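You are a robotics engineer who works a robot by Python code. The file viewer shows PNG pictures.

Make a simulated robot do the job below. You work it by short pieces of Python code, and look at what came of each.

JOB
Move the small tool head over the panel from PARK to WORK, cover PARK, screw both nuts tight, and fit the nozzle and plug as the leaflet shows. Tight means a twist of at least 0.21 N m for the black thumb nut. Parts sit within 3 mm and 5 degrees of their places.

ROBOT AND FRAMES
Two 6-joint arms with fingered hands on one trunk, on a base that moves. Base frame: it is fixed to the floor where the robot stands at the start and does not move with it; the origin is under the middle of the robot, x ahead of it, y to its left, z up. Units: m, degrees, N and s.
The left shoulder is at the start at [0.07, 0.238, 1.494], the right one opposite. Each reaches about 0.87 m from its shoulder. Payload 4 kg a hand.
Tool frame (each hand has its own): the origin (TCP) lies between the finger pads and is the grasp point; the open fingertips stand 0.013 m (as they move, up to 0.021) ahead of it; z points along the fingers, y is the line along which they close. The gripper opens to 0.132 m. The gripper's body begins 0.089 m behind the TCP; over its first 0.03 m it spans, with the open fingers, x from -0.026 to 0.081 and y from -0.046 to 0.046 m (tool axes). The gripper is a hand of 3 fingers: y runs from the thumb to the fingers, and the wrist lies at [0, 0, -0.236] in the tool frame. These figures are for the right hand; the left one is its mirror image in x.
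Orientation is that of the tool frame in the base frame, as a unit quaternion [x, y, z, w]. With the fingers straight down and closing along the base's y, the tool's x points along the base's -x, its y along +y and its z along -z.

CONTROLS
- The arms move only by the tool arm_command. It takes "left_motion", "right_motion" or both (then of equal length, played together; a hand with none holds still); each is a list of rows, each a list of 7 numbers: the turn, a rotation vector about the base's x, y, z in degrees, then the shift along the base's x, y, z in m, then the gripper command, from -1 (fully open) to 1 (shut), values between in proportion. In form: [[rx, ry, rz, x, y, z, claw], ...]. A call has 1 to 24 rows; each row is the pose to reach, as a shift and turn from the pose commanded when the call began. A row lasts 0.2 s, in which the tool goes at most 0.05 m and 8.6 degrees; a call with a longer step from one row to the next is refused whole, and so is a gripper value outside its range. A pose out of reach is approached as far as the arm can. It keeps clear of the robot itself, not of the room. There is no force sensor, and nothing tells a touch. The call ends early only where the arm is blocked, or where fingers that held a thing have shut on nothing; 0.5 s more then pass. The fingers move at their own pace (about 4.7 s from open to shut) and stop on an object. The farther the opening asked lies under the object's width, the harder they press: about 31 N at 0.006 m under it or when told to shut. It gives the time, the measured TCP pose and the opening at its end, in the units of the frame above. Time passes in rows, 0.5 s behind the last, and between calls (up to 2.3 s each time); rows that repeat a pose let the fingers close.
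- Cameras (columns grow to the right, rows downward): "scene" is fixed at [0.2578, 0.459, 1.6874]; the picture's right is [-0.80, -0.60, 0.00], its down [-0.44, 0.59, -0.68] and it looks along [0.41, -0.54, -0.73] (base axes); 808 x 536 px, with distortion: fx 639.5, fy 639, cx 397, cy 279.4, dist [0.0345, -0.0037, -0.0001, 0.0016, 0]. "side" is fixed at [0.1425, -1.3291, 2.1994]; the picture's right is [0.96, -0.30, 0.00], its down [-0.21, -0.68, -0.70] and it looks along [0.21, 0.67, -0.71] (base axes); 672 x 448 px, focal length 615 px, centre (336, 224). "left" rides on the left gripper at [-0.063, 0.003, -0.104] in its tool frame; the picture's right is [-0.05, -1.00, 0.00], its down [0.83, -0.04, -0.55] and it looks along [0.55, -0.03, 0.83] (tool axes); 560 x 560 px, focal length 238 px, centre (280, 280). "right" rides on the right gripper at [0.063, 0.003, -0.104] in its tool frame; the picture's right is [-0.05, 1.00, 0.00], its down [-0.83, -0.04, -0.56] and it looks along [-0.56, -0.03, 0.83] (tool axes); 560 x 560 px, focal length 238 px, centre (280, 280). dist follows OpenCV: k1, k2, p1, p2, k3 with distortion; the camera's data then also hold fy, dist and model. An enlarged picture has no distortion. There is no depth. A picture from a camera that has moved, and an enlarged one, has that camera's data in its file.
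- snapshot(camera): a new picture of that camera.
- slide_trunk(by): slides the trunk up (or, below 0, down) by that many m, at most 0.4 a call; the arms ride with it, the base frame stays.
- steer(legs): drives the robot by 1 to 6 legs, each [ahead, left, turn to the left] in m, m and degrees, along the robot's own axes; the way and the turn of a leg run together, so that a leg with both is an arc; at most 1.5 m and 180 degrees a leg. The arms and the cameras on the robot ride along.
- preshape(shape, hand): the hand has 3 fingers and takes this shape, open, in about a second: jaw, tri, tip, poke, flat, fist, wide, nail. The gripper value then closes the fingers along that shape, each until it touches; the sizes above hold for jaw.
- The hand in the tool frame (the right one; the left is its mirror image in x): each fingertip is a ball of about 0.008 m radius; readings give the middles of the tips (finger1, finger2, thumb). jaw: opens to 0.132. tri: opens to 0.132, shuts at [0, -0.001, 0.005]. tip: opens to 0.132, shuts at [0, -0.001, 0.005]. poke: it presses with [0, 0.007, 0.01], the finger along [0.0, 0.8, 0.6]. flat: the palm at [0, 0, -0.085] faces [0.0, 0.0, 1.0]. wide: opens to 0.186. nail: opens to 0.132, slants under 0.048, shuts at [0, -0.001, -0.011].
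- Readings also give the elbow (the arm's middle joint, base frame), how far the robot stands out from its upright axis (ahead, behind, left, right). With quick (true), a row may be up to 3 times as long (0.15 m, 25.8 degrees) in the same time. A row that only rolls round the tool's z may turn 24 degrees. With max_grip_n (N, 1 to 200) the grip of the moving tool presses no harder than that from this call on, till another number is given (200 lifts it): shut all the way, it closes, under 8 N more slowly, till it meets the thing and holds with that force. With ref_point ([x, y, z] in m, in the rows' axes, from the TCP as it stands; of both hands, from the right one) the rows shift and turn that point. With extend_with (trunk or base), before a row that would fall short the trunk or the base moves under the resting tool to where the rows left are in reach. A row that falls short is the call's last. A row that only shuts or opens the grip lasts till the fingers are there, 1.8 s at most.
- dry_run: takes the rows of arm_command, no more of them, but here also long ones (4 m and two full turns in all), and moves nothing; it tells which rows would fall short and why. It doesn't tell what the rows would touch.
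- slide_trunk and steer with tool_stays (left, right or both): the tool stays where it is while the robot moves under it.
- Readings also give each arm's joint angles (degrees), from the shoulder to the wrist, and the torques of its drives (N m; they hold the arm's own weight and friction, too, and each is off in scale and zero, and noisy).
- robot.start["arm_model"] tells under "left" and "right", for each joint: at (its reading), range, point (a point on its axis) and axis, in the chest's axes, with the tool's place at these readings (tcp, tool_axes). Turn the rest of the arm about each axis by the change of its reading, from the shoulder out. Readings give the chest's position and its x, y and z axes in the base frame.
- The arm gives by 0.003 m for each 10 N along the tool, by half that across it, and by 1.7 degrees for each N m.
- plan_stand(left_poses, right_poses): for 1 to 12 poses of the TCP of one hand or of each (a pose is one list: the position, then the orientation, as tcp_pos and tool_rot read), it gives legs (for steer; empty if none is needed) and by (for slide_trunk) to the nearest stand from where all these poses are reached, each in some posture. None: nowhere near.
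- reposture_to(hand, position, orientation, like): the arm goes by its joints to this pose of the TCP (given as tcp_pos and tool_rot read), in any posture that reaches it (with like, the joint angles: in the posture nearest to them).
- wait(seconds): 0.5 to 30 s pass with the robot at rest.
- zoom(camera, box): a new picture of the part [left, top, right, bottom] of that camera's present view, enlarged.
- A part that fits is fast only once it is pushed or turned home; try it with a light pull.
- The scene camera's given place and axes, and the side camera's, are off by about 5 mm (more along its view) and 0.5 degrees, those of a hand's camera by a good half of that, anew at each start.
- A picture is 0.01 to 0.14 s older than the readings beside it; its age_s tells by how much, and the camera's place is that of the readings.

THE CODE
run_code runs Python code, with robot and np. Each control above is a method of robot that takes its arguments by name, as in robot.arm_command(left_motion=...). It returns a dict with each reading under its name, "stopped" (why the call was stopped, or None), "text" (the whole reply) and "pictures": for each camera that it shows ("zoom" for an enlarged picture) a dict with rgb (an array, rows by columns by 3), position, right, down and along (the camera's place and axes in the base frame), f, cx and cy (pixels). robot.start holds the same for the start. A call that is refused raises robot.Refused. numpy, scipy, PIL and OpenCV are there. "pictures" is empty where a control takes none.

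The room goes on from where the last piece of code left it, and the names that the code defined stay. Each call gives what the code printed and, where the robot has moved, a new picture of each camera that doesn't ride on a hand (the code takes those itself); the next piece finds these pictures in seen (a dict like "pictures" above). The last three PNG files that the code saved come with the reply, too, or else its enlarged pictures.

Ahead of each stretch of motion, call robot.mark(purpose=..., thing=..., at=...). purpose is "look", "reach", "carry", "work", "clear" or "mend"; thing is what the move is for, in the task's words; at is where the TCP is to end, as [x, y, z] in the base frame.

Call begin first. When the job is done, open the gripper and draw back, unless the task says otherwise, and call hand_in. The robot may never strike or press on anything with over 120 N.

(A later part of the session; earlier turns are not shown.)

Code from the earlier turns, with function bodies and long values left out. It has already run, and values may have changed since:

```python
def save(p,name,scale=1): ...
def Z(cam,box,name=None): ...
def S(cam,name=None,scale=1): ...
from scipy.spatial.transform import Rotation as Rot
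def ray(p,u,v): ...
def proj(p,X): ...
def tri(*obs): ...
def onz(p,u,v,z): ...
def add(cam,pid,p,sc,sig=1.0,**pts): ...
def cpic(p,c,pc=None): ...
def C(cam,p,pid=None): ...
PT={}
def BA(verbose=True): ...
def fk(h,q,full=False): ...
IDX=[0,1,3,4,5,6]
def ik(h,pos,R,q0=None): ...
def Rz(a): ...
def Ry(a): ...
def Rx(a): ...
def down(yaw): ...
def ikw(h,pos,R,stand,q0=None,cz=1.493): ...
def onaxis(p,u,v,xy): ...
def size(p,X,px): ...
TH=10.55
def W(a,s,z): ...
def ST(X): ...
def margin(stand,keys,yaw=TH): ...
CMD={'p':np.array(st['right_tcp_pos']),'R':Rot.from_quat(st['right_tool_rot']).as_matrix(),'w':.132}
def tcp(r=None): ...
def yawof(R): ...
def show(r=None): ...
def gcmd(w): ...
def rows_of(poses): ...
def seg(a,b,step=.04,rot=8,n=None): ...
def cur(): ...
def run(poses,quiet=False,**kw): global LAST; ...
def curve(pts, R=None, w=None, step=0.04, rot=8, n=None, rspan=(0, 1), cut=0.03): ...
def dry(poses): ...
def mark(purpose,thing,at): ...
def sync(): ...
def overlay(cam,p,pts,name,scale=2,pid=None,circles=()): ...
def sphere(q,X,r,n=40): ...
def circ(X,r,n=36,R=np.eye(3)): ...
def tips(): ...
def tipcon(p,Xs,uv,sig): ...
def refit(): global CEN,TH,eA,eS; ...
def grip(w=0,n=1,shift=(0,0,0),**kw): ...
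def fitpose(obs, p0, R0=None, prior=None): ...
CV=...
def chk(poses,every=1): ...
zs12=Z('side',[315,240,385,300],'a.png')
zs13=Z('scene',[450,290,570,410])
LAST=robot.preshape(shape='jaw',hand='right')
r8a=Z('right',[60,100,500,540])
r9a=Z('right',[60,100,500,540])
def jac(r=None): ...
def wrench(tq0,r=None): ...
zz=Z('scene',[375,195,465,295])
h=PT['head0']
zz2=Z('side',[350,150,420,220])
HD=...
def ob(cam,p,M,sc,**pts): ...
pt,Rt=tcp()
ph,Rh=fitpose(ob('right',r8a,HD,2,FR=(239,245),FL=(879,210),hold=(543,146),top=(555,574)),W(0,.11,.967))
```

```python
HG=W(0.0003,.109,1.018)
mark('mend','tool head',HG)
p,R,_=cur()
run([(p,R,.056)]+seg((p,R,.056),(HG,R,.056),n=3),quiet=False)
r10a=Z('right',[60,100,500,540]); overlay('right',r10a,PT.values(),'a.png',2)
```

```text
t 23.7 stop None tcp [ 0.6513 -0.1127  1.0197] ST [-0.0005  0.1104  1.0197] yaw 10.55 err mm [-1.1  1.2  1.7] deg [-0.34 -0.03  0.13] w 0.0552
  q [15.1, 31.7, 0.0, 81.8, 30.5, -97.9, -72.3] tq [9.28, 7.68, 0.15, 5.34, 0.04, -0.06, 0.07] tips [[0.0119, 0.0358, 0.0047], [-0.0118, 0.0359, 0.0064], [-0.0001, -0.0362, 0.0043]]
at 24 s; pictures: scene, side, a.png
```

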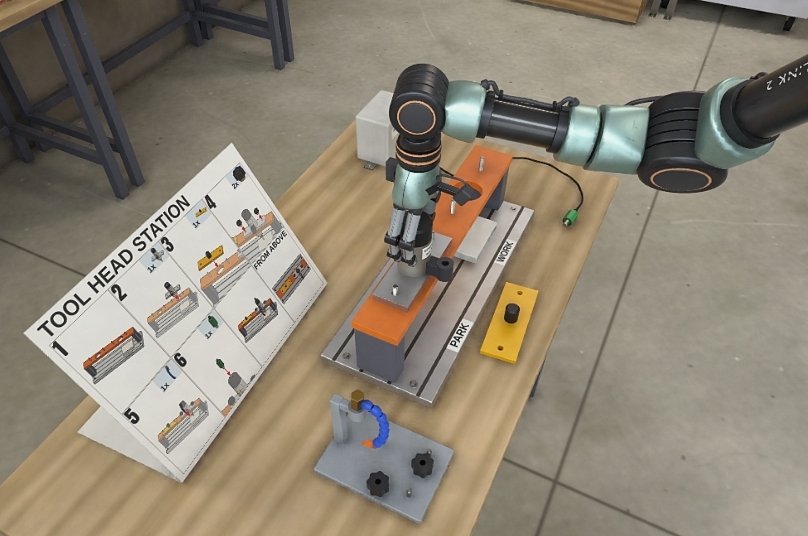

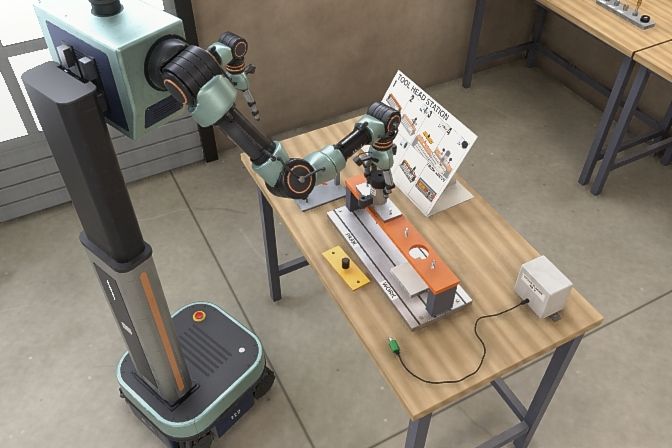

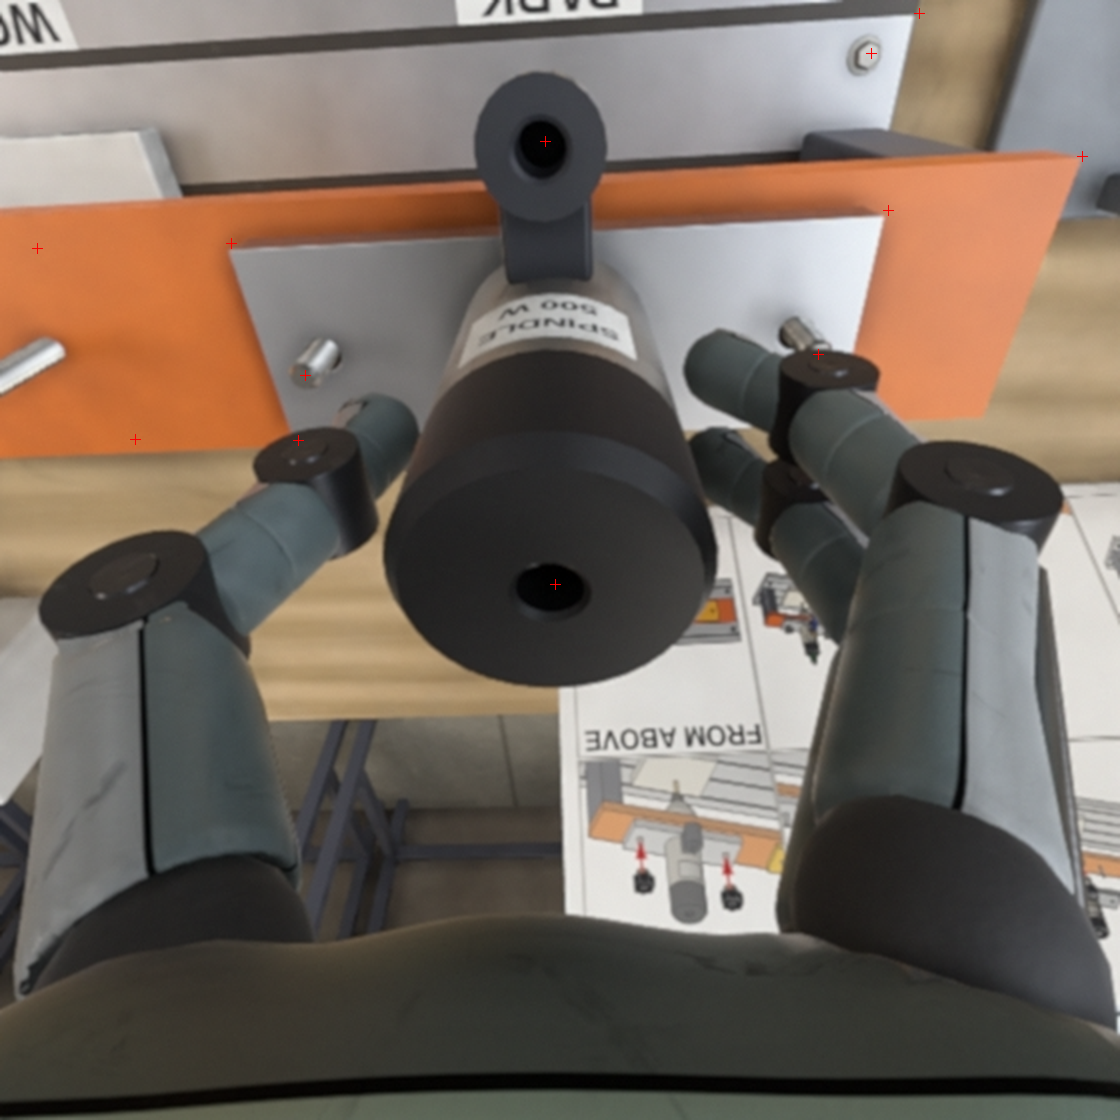

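```python
sync(); TQ0=LAST['right_joint torques']
HG=W(.0005,.1088,1.0197)
mark('reach','tool head',HG)
run([(HG,CMD['R'],0)]*5)
print(wrench(TQ0))
r11a=Z('right',[60,100,500,540]); overlay('right',r11a,PT.values(),'a.png',1.5)
```

```text
t 25.5 stop None tcp [ 0.6532 -0.1155  1.0191] ST [0.0008 0.1073 1.0191] yaw 10.44 err mm [ 0.6 -1.4 -0.6] deg [ 0.23  0.02 -0.11] w 0.0438
  q [15.1, 31.9, 0.0, 81.4, 30.8, -97.6, -72.4] tq [11.42, 8.78, 0.11, 6.16, -0.06, 0.01, 0.05] tips [[0.0119, 0.0313, 0.0054], [-0.0114, 0.0321, 0.0044], [-0.0007, -0.0289, 0.0037]]
[ 3.0209 -0.1989  3.4615 -0.0297  0.6189  0.0191]
at 26 s; pictures: scene, side, a.png
```

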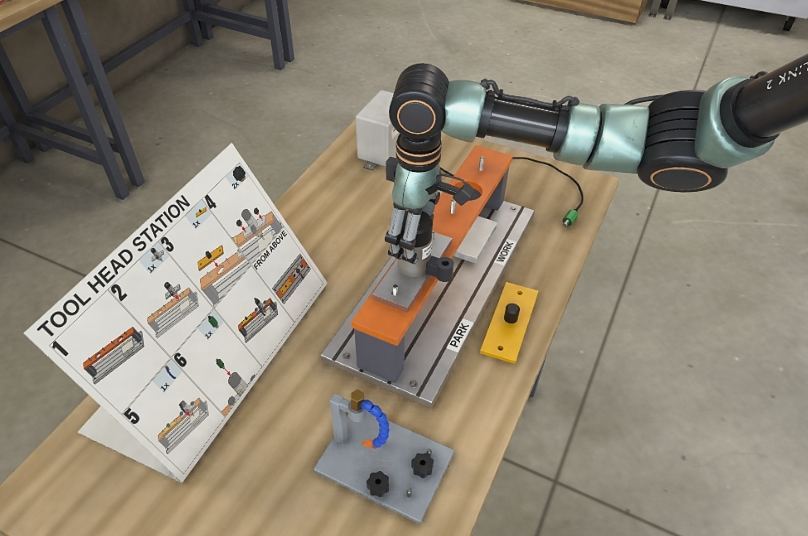

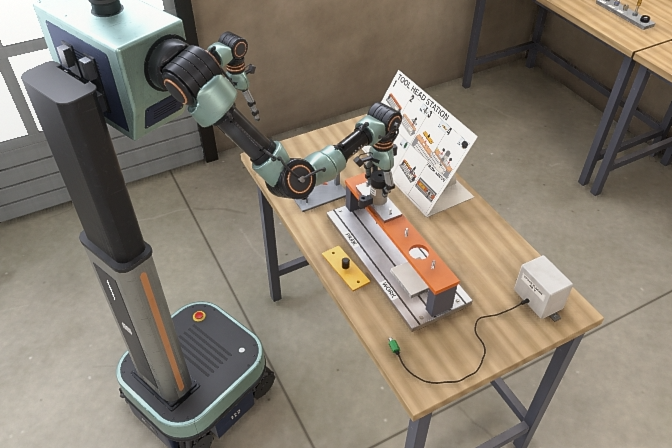

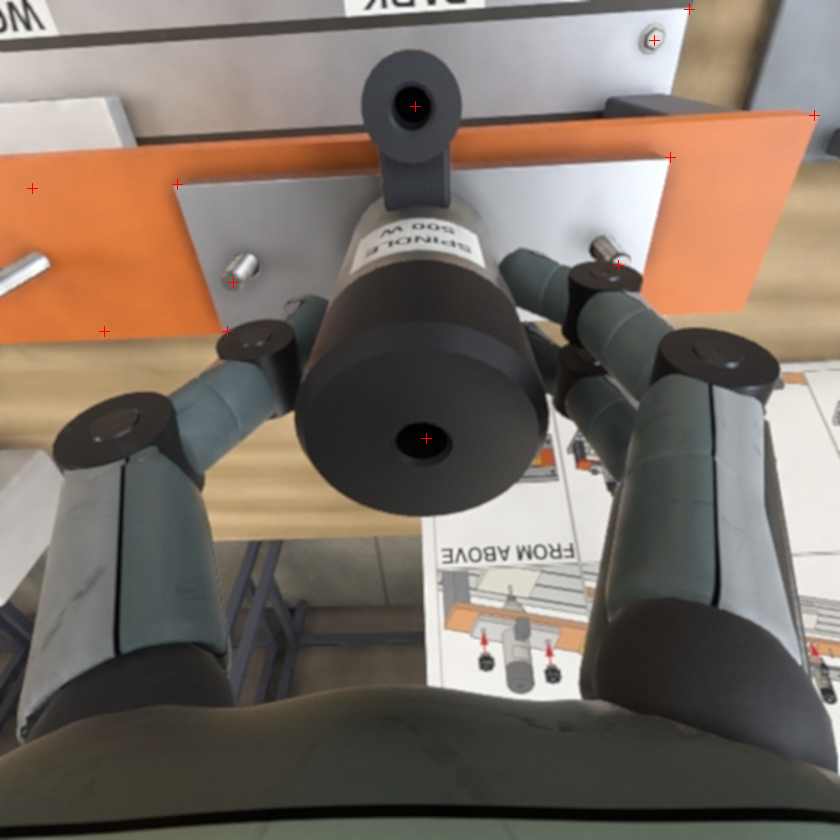

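```python
ph0,Rh0=fitpose(ob('right',r11a,HD,1.5,FR=(176,185),FL=(669,159),hold=(412,106),top=(424,443)),W(0,.11,.967))
pt,Rt=tcp(); print(Rt.T@(ph0-pt)); TGH=tcp()
mark('carry','tool head',W(0,-.11,1.019))
run(curve([CMD['p']+[0,0,.014]],step=.005))
print(wrench(TQ0))
r12a=Z('right',[60,100,500,540]); overlay('right',r12a,[],'a.png',1.5)
```

```text
fit ST [0.0001 0.1095 0.9681] rot(a,s,z) [ 0.02 -0.23 -0.06] rms 0.6 max 1.0
[0.0007 0.0023 0.051 ]
t 27.4 stop None tcp [ 0.6523 -0.1152  1.0334] ST [-0.      0.1077  1.0334] yaw 10.44 err mm [-0.3 -1.1 -0.3] deg [ 0.12 -0.1  -0.11] w 0.0433
  q [15.1, 33.0, 0.0, 83.9, 31.9, -99.9, -71.2] tq [13.96, 9.99, 0.14, 8.0, -0.12, 0.15, 0.05] tips [[0.0119, 0.0313, 0.0054], [-0.0114, 0.0321, 0.0044], [-0.0007, -0.0289, 0.0037]]
[ 2.2159 -0.0533  9.7686 -0.0676  0.2754  0.0187]
at 27 s; pictures: scene, side, a.png
```

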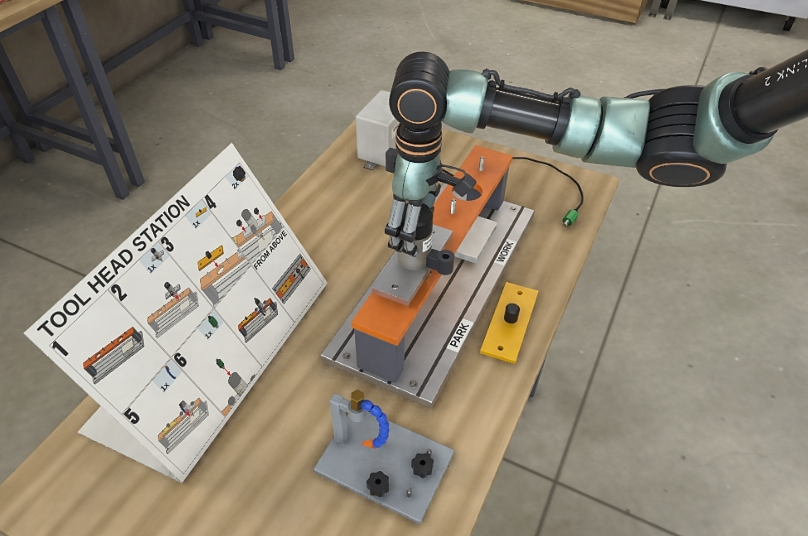

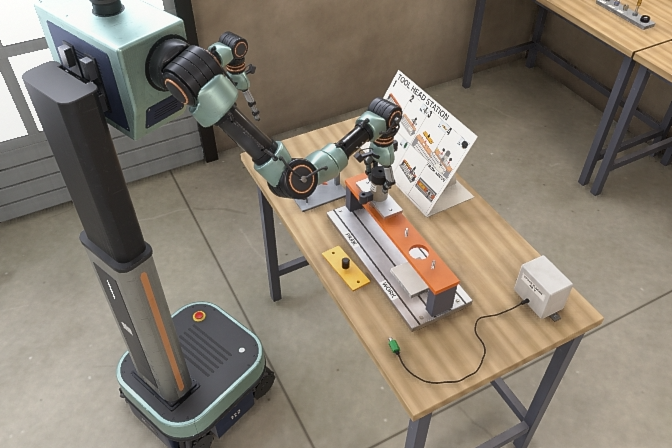

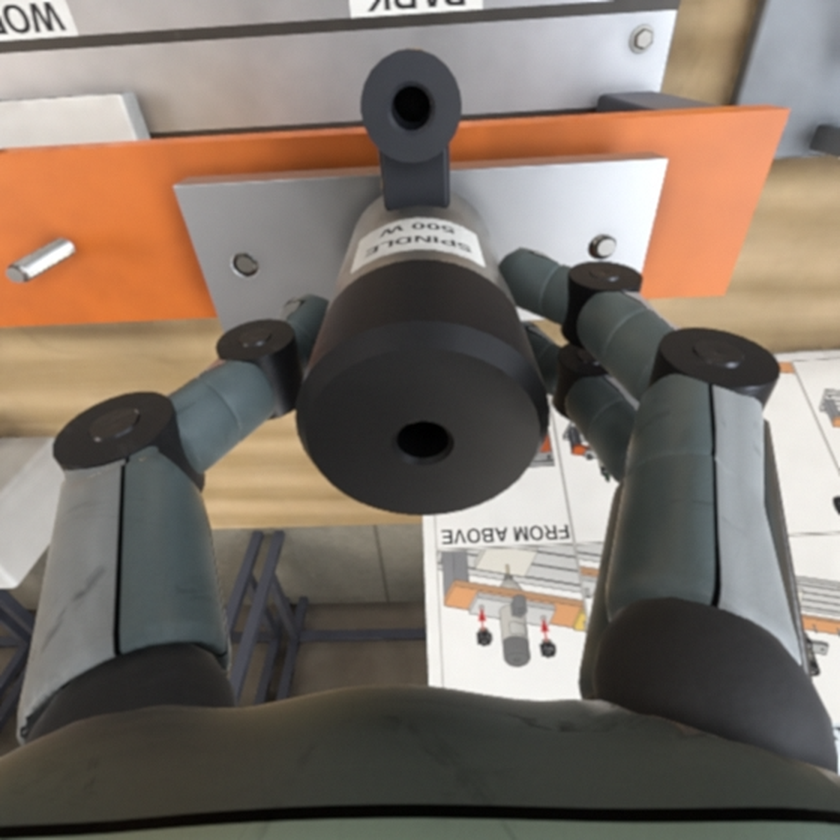

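```python
p,R,_=cur()
path=curve([p+[0,0,.062]],step=.02)
run(path)
r13a=Z('right',[60,100,500,540]); overlay('right',r13a,[],'a.png',1.5)
Z('scene',[350,140,500,320],'b.png')
p,R,_=cur()
path=curve([W(0,.108,1.128),W(0,.06,1.152),W(0,-.05,1.153),W(0,-.1115,1.14),W(0,-.1115,1.10)],step=.022,cut=.025)
chk(path); dry(path)
```

```text
t 28.6 stop None tcp [ 0.6524 -0.117   1.0952] ST [-0.0002  0.106   1.0952] yaw 10.56 err mm [-0.2 -2.9 -0.5] deg [ 0.14 -0.22  0.  ] w 0.0433
  q [17.2, 37.3, 0.0, 91.1, 37.0, -107.9, -67.3] tq [14.52, 9.9, 0.3, 6.94, 0.04, -0.11, 0.0] tips [[0.0119, 0.0313, 0.0054], [-0.0114, 0.0321, 0.0044], [-0.0007, -0.0289, 0.0037]]
0 [0.0003 0.1086 1.1056] [  19.   37.    0.   91.   36. -109.  -68.] 0.0
1 [0.0002 0.1076 1.1181] [  19.   38.    0.   92.   38. -111.  -67.] 0.0
2 [0.     0.1002 1.1308] [  20.   40.    0.   93.   40. -112.  -66.] 0.0
3 [0.     0.0857 1.1392] [  19.   43.    0.   93.   43. -111.  -66.] 0.0
4 [-0.      0.0688  1.1465] [  18.   46.    0.   93.   47. -110.  -66.] 0.0
5 [-0.      0.0497  1.1511] [  17.   50.    0.   92.   50. -108.  -66.] 0.0
6 [-0.      0.0293  1.1523] [  15.   54.    0.   91.   54. -106.  -67.] 0.0
7 [-0.      0.0082  1.1525] [  13.   58.    0.   89.   57. -103.  -69.] 0.0
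8 [ 0.     -0.013   1.1527] [  11.   62.    0.   88.   61. -100.  -70.] 0.0
9 [-0.     -0.034   1.1527] [  9.  65.   0.  86.  64. -97. -72.] 0.0
10 [-0.     -0.0545  1.1511] [  7.  68.   0.  83.  67. -94. -74.] 0.0
11 [-0.     -0.0739  1.1479] [  5.  70.   0.  81.  69. -92. -77.] 0.0
12 [-0.     -0.0919  1.1441] [  4.  71.   0.  78.  70. -90. -79.] 0.0
13 [-0.     -0.1064  1.1363] [  3.  71.   0.  75.  70. -88. -82.] 0.0
14 [-0.     -0.1113  1.1225] [  4.  69.   0.  73.  68. -88. -83.] 0.0
15 [ 0.     -0.1115  1.1099] [  4.  67.   0.  72.  67. -87. -84.] 0.0
16 [ 0.     -0.1115  1.1   ] [  5.  66.   0.  71.  65. -87. -85.] 0.0
every row is in reach
right fingertips at the last pose, as now bent (base frame): [[0.674, -0.304, 1.095], [0.698, -0.299, 1.095], [0.697, -0.361, 1.096]]
at 29 s; pictures: scene, side, a.png, b.png
```

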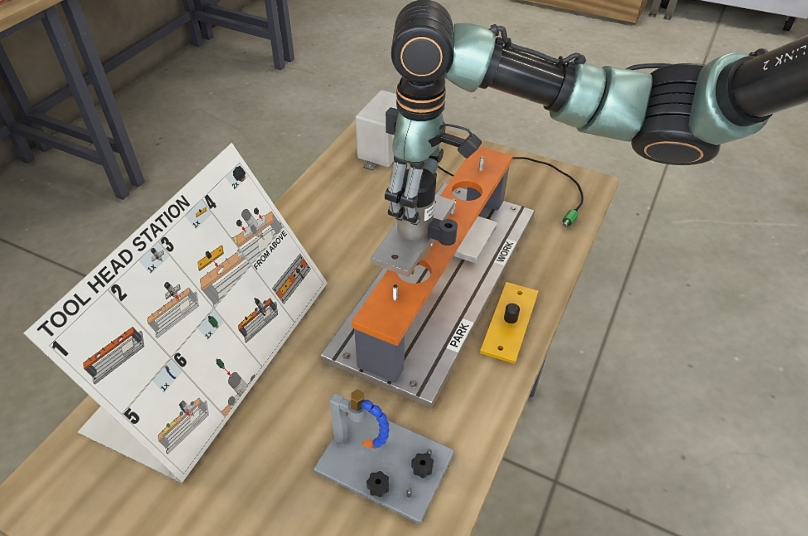

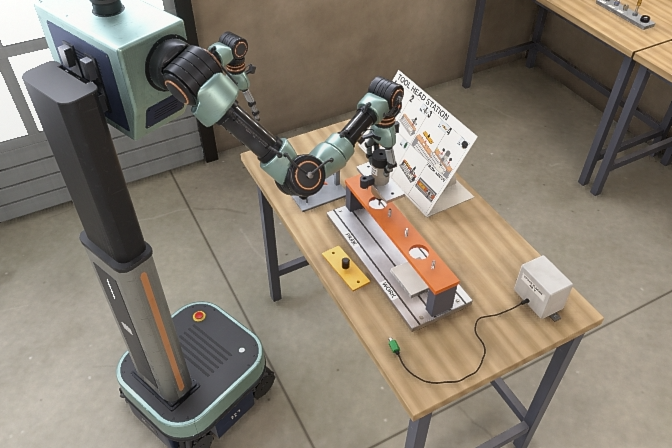

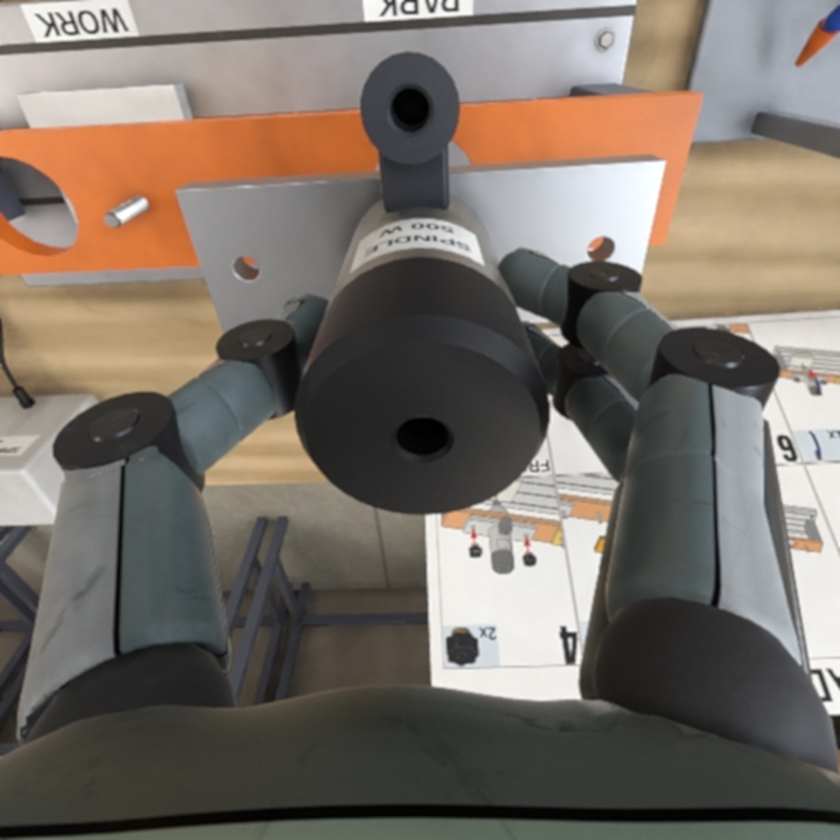

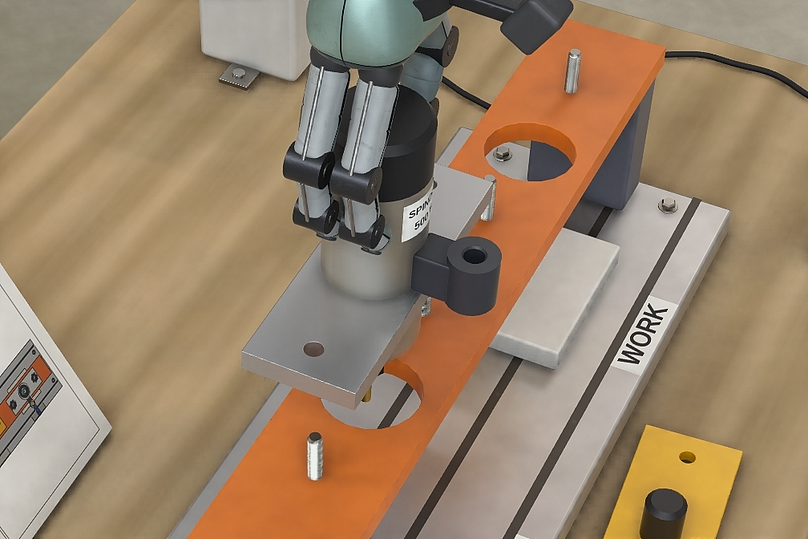

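```python
ph,Rh=fitpose(ob('right',r13a,HD,1.5,FR=(176,189),FL=(666,161),hold=(410,108),top=(424,439),hR=(246,268),hL=(601,248)),W(0,.11,1.04))
pt,Rt=tcp(); print(Rt.T@(ph-pt))
path=curve([W(0,.108,1.128),W(0,.06,1.152),W(0,-.05,1.153),W(0,-.110,1.14),W(0,-.110,1.058)],step=.024,cut=.025)
run(path)
r14a=Z('right',[60,100,500,540]); overlay('right',r14a,[],'a.png',2)
z14=Z('scene',[425,135,515,215],'b.png'); y14=Z('side',[390,205,460,280],'c.png')
```

```text
fit ST [0.0025 0.1088 1.0457] rot(a,s,z) [-0.42 -1.6   0.31] rms 0.47 max 0.78
[-0.0026  0.003   0.0495]
t 33.4 stop None tcp [ 0.6906 -0.3314  1.0583] ST [-0.0015 -0.1118  1.0583] yaw 10.44 err mm [-1.1 -2.1  0.3] deg [ 0.12 -0.1  -0.11] w 0.0433
  q [4.9, 61.3, 0.0, 67.9, 61.0, -84.0, -87.2] tq [10.11, 18.49, 0.15, 4.29, 0.24, 0.11, 0.07] tips [[0.0119, 0.0313, 0.0054], [-0.0124, 0.0314, 0.0053], [-0.0007, -0.0289, 0.0037]]
at 33 s; pictures: scene, side, a.png, b.png, c.png
```

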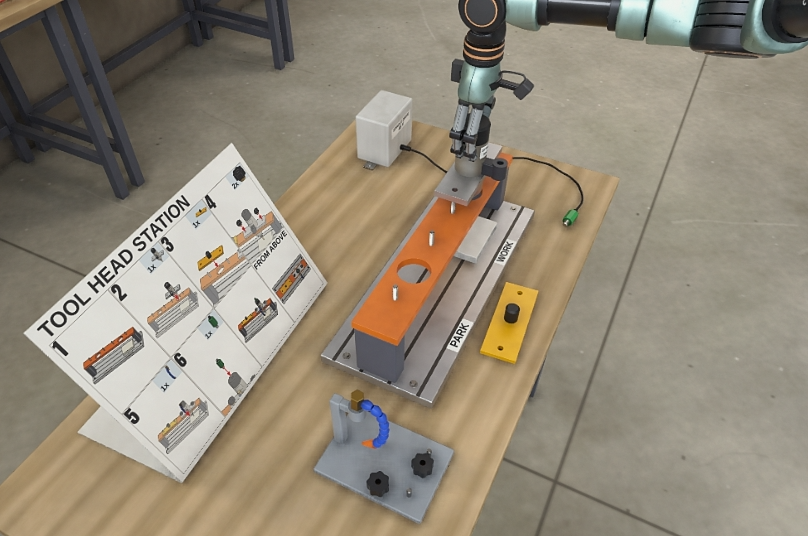

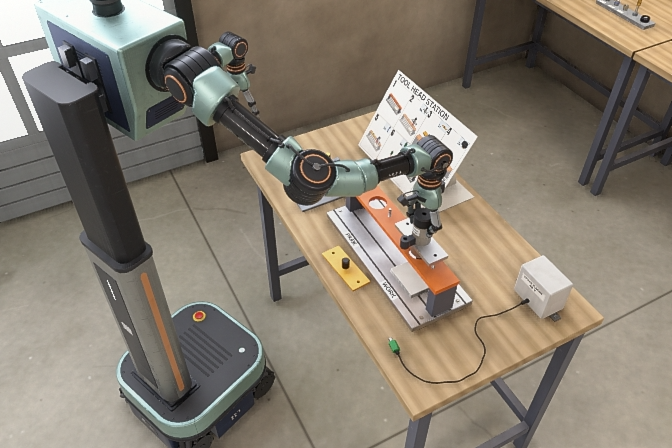

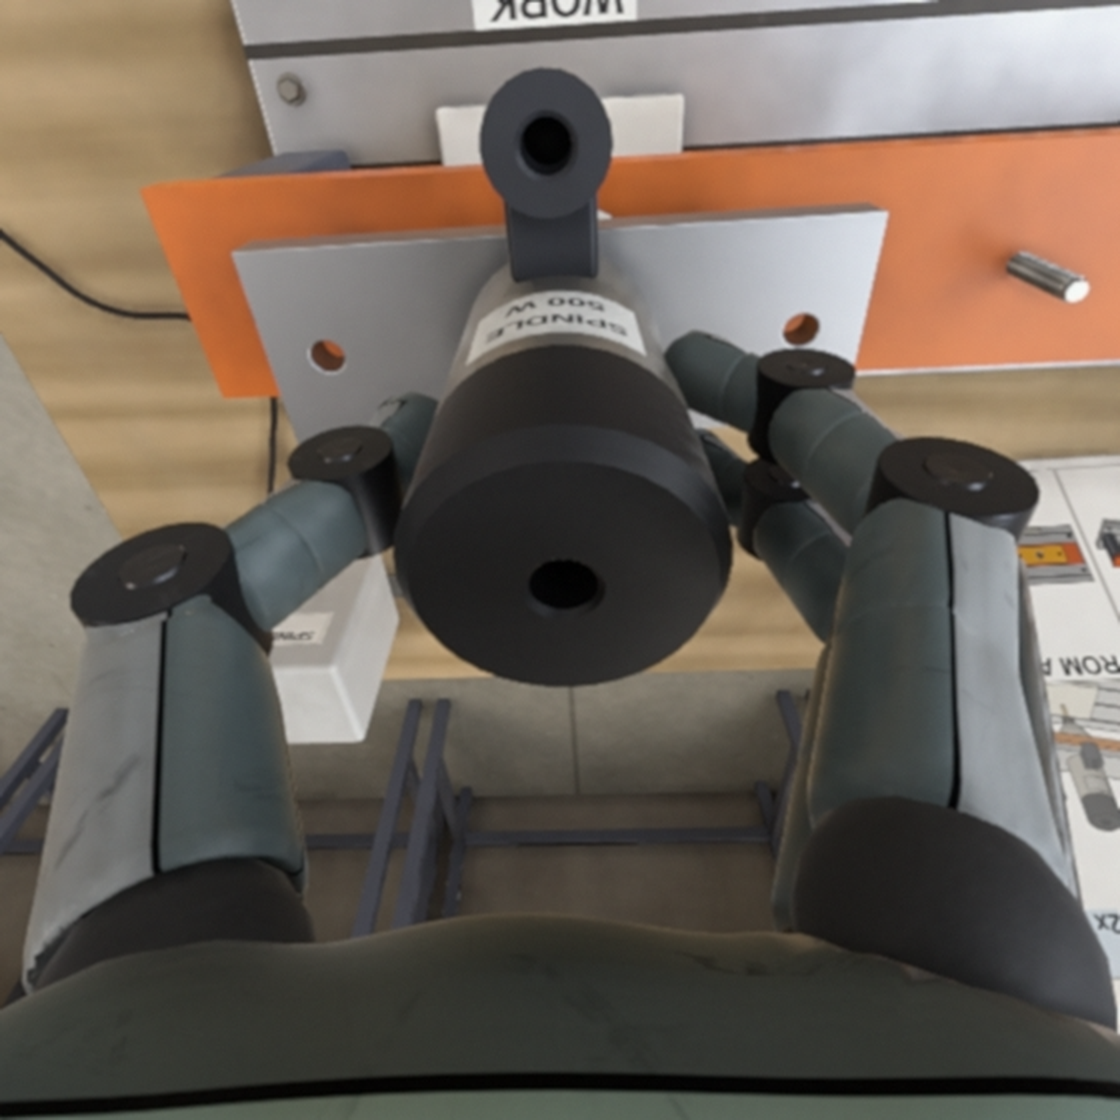

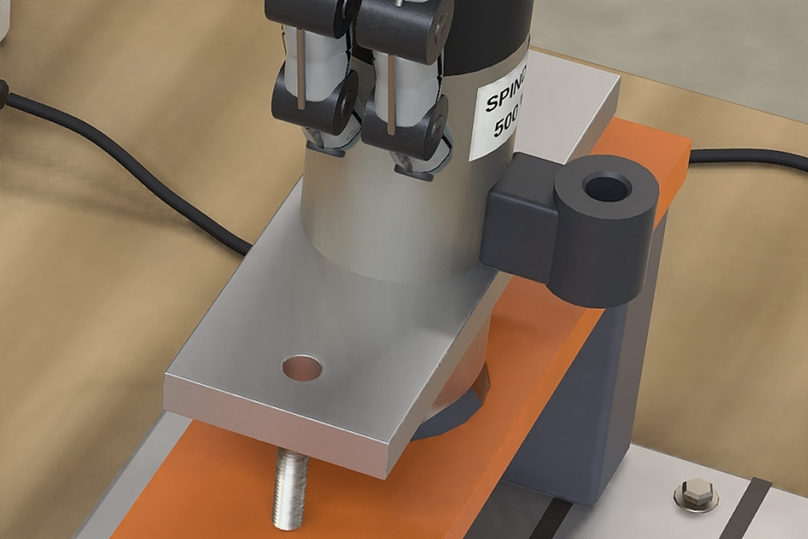

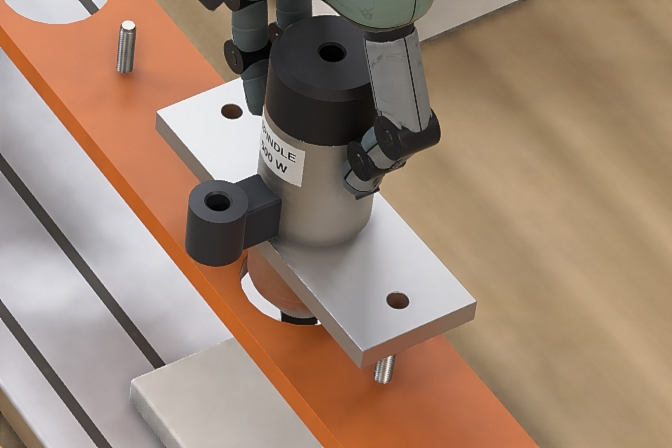

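```python
o1=ob('scene',z14,HD,1,FL=(387,443),BL=(165,374),FR=(619,74),hL=(302,367),hold=(607,186))+ob('side',y14,HD,1,FL=(156,111),FR=(362,351),BR=(476,301),hL=(231,111),hR=(398,300),hold=(217,201),top=(332,52))
ph,Rh=fitpose(o1,W(0,-.11,1.005))
for k in('hL','hR'): print(k,ST(ph+Rh@(np.array(HD[k])-[0,0,.012])))
ph2,Rh2=fitpose(ob('right',r14a,HD,2,FR=(232,252),FL=(889,212),hold=(546,144),top=(566,588),hR=(326,356),hL=(801,329)),W(0,-.11,1.005))
for k in('hL','hR'): print(k,ST(ph2+Rh2@(np.array(HD[k])-[0,0,.012])))
print(ST(PT['sW1']),ST(PT['sW2']))
print(proj(C('right',r14a),[PT['sP2'],PT['beamFR'],PT['beamBR'],PT['boltW']])*2)
```

```text
fit ST [ 0.0003 -0.1103  1.006 ] rot(a,s,z) [-0.52 -0.48  0.55] rms 0.82 max 1.9
hL [-0.0002 -0.0447  0.9934]
hR [ 0.001  -0.1762  0.9946]
fit ST [-0.0002 -0.1099  1.0069] rot(a,s,z) [-0.62 -0.94  0.43] rms 0.41 max 0.72
hL [-0.0005 -0.0442  0.9942]
hR [ 0.0005 -0.1758  0.9956]
[ 0.     -0.0439  0.9841] [-0.0001 -0.1758  0.9841]
[[1073.916   290.1674]
 [ 139.3564  188.9511]
 [ 221.6976  397.4405]
 [ 286.7703   89.5457]]
at 33 s; pictures: none, as the robot has not moved
```

```python
def corr_pose(po,Ro,pg,Rg):
    # commanded tool pose that takes the held thing from (po,Ro) to (pg,Rg)
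    dR=Rg@Ro.T; pt,Rt=tcp()
    return CMD['p']+(pg+dR@(pt-po)-pt), dR@CMD['R']
pm=(ph+ph2)/2; Rm=Rot.from_matrix([Rh,Rh2]).mean().as_matrix()
pg,Rg=corr_pose(pm,Rm,W(0,-.1098,.9995),Rz(TH))
TQ0=LAST['right_joint torques']
path=seg(cur(),(pg,Rg,0),n=2)+[(pg-[0,0,d],Rg,0) for d in (.002,.004,.006,.009)]
run(path); print(wrench(TQ0))
r15a=Z('right',[60,100,500,540]); overlay('right',r15a,[],'a.png',1.5)
z15=Z('scene',[425,135,515,215],'b.png')
```

```text
t 34.9 stop None tcp [ 0.6922 -0.3306  1.0426] ST [ 0.0003 -0.1113  1.0426] yaw 9.99 err mm [-0.1 -1.2  0.5] deg [ 0.1  -0.3  -0.08] w 0.0433
  q [7.2, 58.6, 0.0, 64.5, 58.7, -83.9, -89.1] tq [10.69, 18.15, -0.07, 4.56, 0.1, -0.04, 0.04] tips [[0.0119, 0.0313, 0.0054], [-0.0124, 0.0314, 0.0053], [-0.0007, -0.0289, 0.0037]]
[ 5.225   0.9714 -1.01   -0.3668  1.3848  0.0419]
at 35 s; pictures: scene, side, a.png, b.png
```

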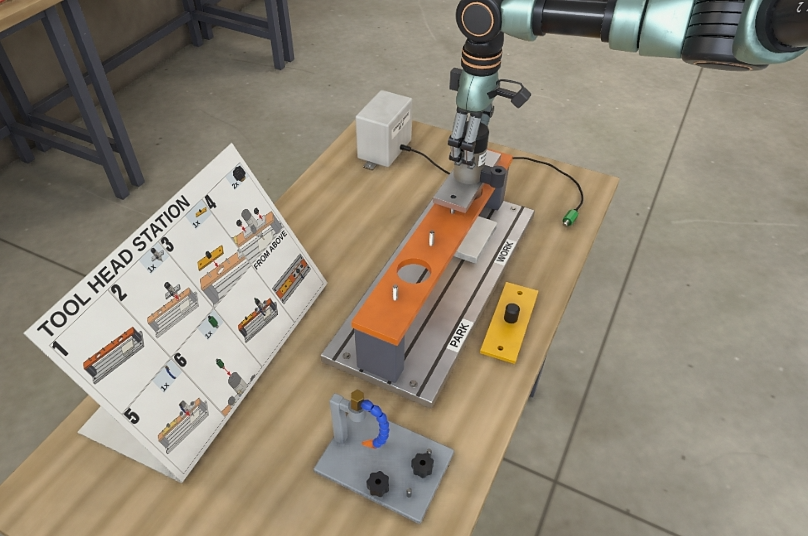

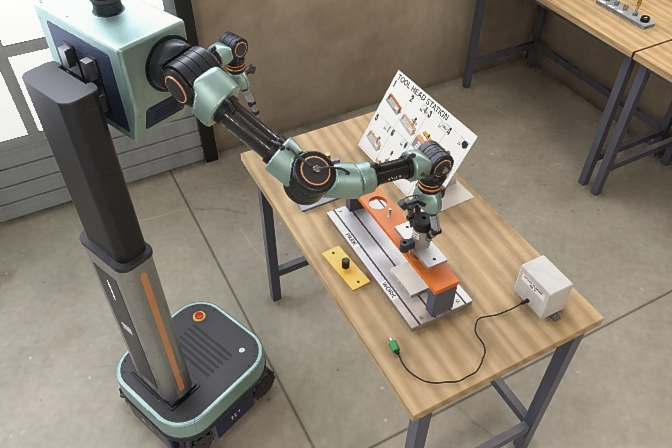

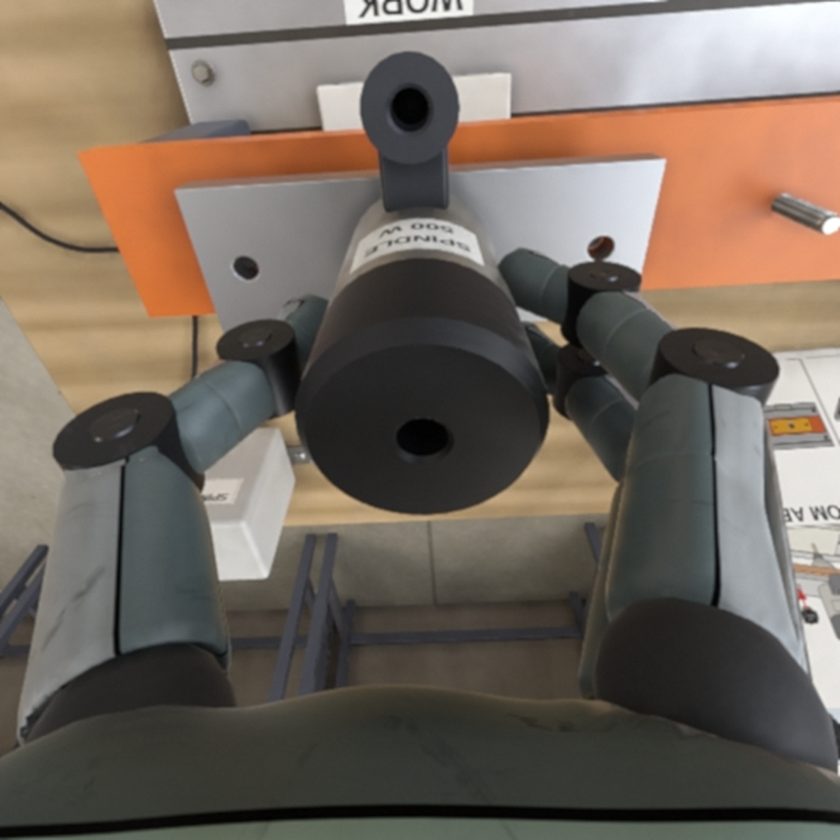

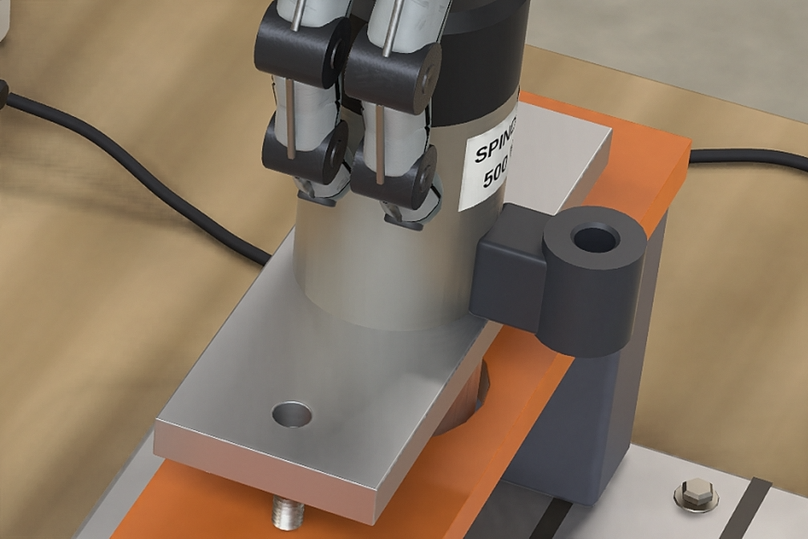

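```python
TQ0=LAST['right_joint torques']
run(curve([CMD['p']-[0,0,.0248]],step=.006)); print(wrench(TQ0))
r16a=Z('right',[60,100,500,540]); overlay('right',r16a,PT.values(),'a.png',2)
z16=Z('scene',[425,135,515,225],'b.png')
```

```text
t 36.4 stop None tcp [ 0.6914 -0.3319  1.0184] ST [-0.0008 -0.1125  1.0184] yaw 9.98 err mm [-0.9 -2.5  1.1] deg [ 0.11 -0.41 -0.08] w 0.0433
  q [9.1, 55.4, 0.0, 60.5, 55.3, -82.2, -91.5] tq [10.72, 16.64, 0.22, 4.65, 0.12, 0.04, 0.05] tips [[0.0119, 0.0313, 0.0054], [-0.0124, 0.0314, 0.0053], [-0.0007, -0.0289, 0.0037]]
[ 4.129   1.3917 -3.2471 -0.3088  0.8987 -0.004 ]
at 36 s; pictures: scene, side, a.png, b.png
```

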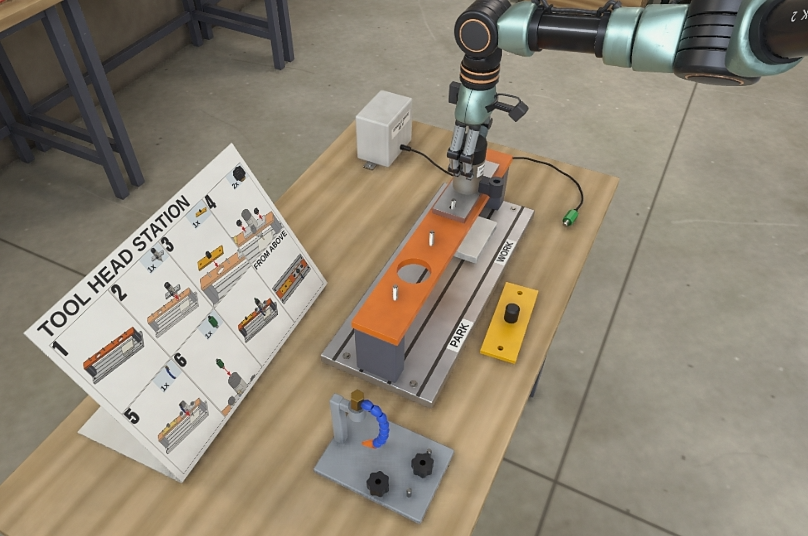

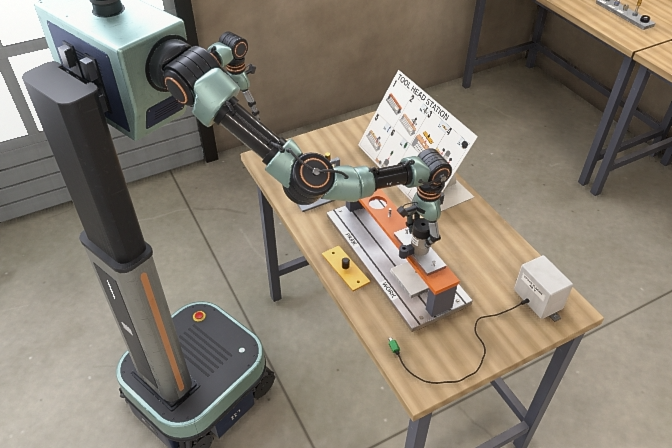

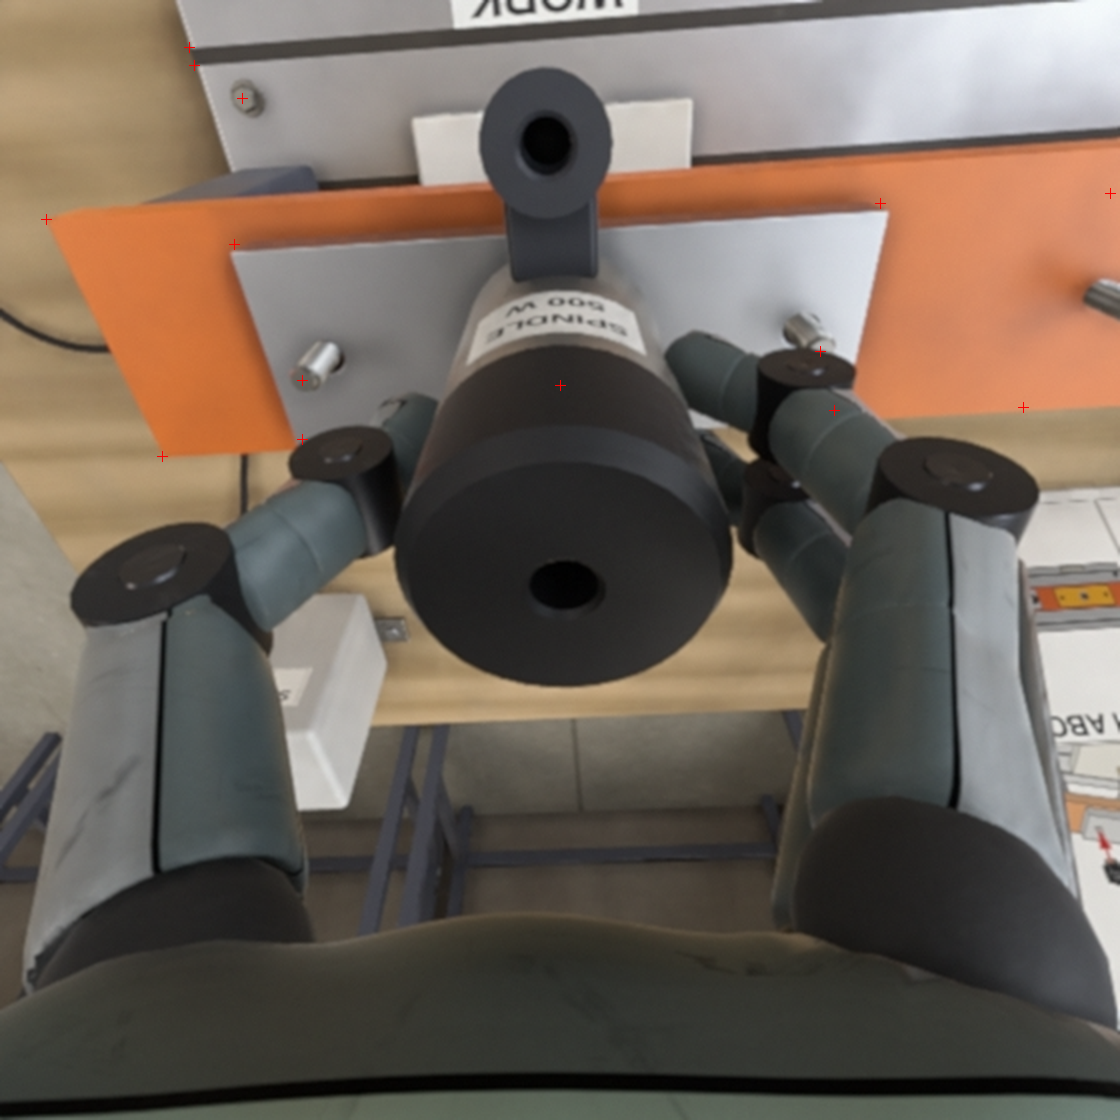

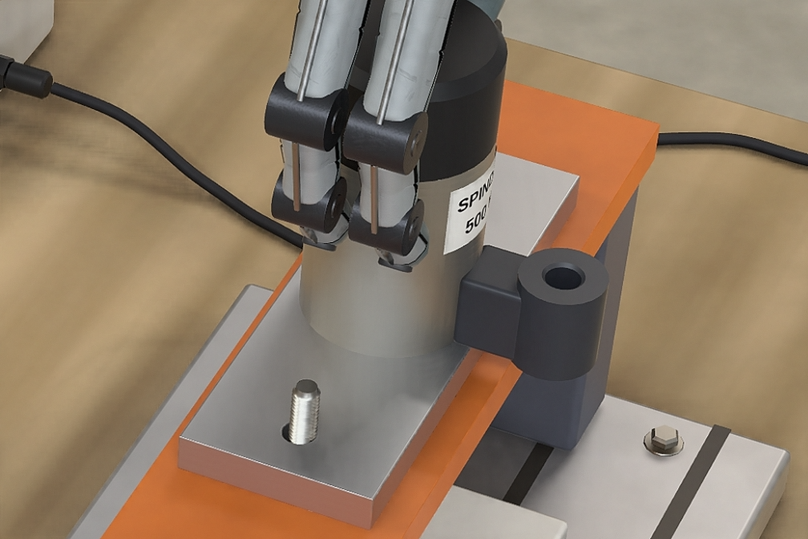

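```python
o=ob('side',zs12,CV,1,FL=(127,101),FR=(358,374),BR=(487,309),hR=(398,311),knob=(303,146))+ob('scene',zs13,CV,1,FL=(431,318),BL=(271,271),hL=(362,261))
pcv,Rcv=fitpose(o,W(-.15,.03,.83),prior=.1)
ycv=np.degrees(np.arctan2(Rcv[1,0],Rcv[0,0]))
OFF=np.array([-.0005,-.0015,.0003])
CMD['p']=CMD['p']+OFF; CMD['R']=Rot.from_rotvec(np.radians([.1,-.2,-.1])).as_matrix()@CMD['R']
KG=pcv+[0,0,.0185]-.002*Rcv[:,1]
mark('clear','tool head',W(-.07,-.11,1.025))
p,R,_=cur()
run([(p,R,.07)],quiet=True)
mark('reach','cover',KG)
path=curve([W(-.065,-.11,1.024),W(-.12,-.03,.98),KG+[0,0,.06],KG],down(ycv),.07,cut=.03,rspan=(.2,.8))
path=[(p,R,.07 if i<4 else .04) for i,(p,R,w) in enumerate(path)]
chk(path)
run(path)
r17a=Z('right',[100,120,460,480]); overlay('right',r17a,[pcv+Rcv@np.array(v) for v in CV.values()],'a.png',2)
z17=Z('scene',[420,115,520,225],'b.png'); y17=Z('side',[390,205,460,280],'c.png')
```

```text
fit ST [-0.1494  0.0299  0.8282] rot(a,s,z) [-0.01  0.03  5.18] rms 0.84 max 1.7
0 [-0.0184 -0.1111  1.0194] [  4.  57.   0.  64.  59. -81. -89.] 0.0
1 [-0.0431 -0.1101  1.0215] [ -6.  63.   0.  72.  66. -77. -84.] 0.0
2 [-0.0699 -0.0989  1.0176] [-17.  69.   0.  80.  72. -70. -78.] 0.0
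3 [-0.0891 -0.0749  1.0047] [-22.  69.   0.  86.  71. -67. -73.] 0.0
4 [-0.1075 -0.0482  0.9898] [-24.  66.   0.  91.  66. -67. -69.] 0.0
5 [-0.1233 -0.0227  0.9695] [-23.  60.   0.  94.  59. -69. -67.] 0.0
6 [-0.1346 -0.0011  0.9435] [-20.  52.   0.  93.  51. -72. -69.] 0.0
7 [-0.1442  0.0179  0.9177] [-19.  45.   0.  92.  44. -73. -71.] 0.0
8 [-0.1488  0.027   0.8898] [-16.  39.   0.  88.  39. -72. -74.] 0.0
9 [-0.1493  0.0279  0.8651] [-14.  36.   0.  82.  37. -70. -78.] 0.0
10 [-0.1493  0.0279  0.8467] [-12.  33.   0.  78.  35. -68. -80.] 0.0
t 41.6 stop None tcp [ 0.5209 -0.2216  0.8463] ST [-0.1485  0.0269  0.8463] yaw 15.40 err mm [ 1.  -0.9 -0.4] deg [ 0.07  0.36 -0.21] w 0.0402
  q [-12.8, 33.6, 0.0, 78.1, 36.0, -67.3, -79.9] tq [3.69, 8.21, 0.03, 3.7, 0.1, -0.02, -0.02] tips [[0.0119, 0.0266, 0.0042], [-0.0123, 0.0282, 0.0053], [0.0005, -0.0279, 0.0043]]
at 42 s; pictures: scene, side, a.png, b.png, c.png
```

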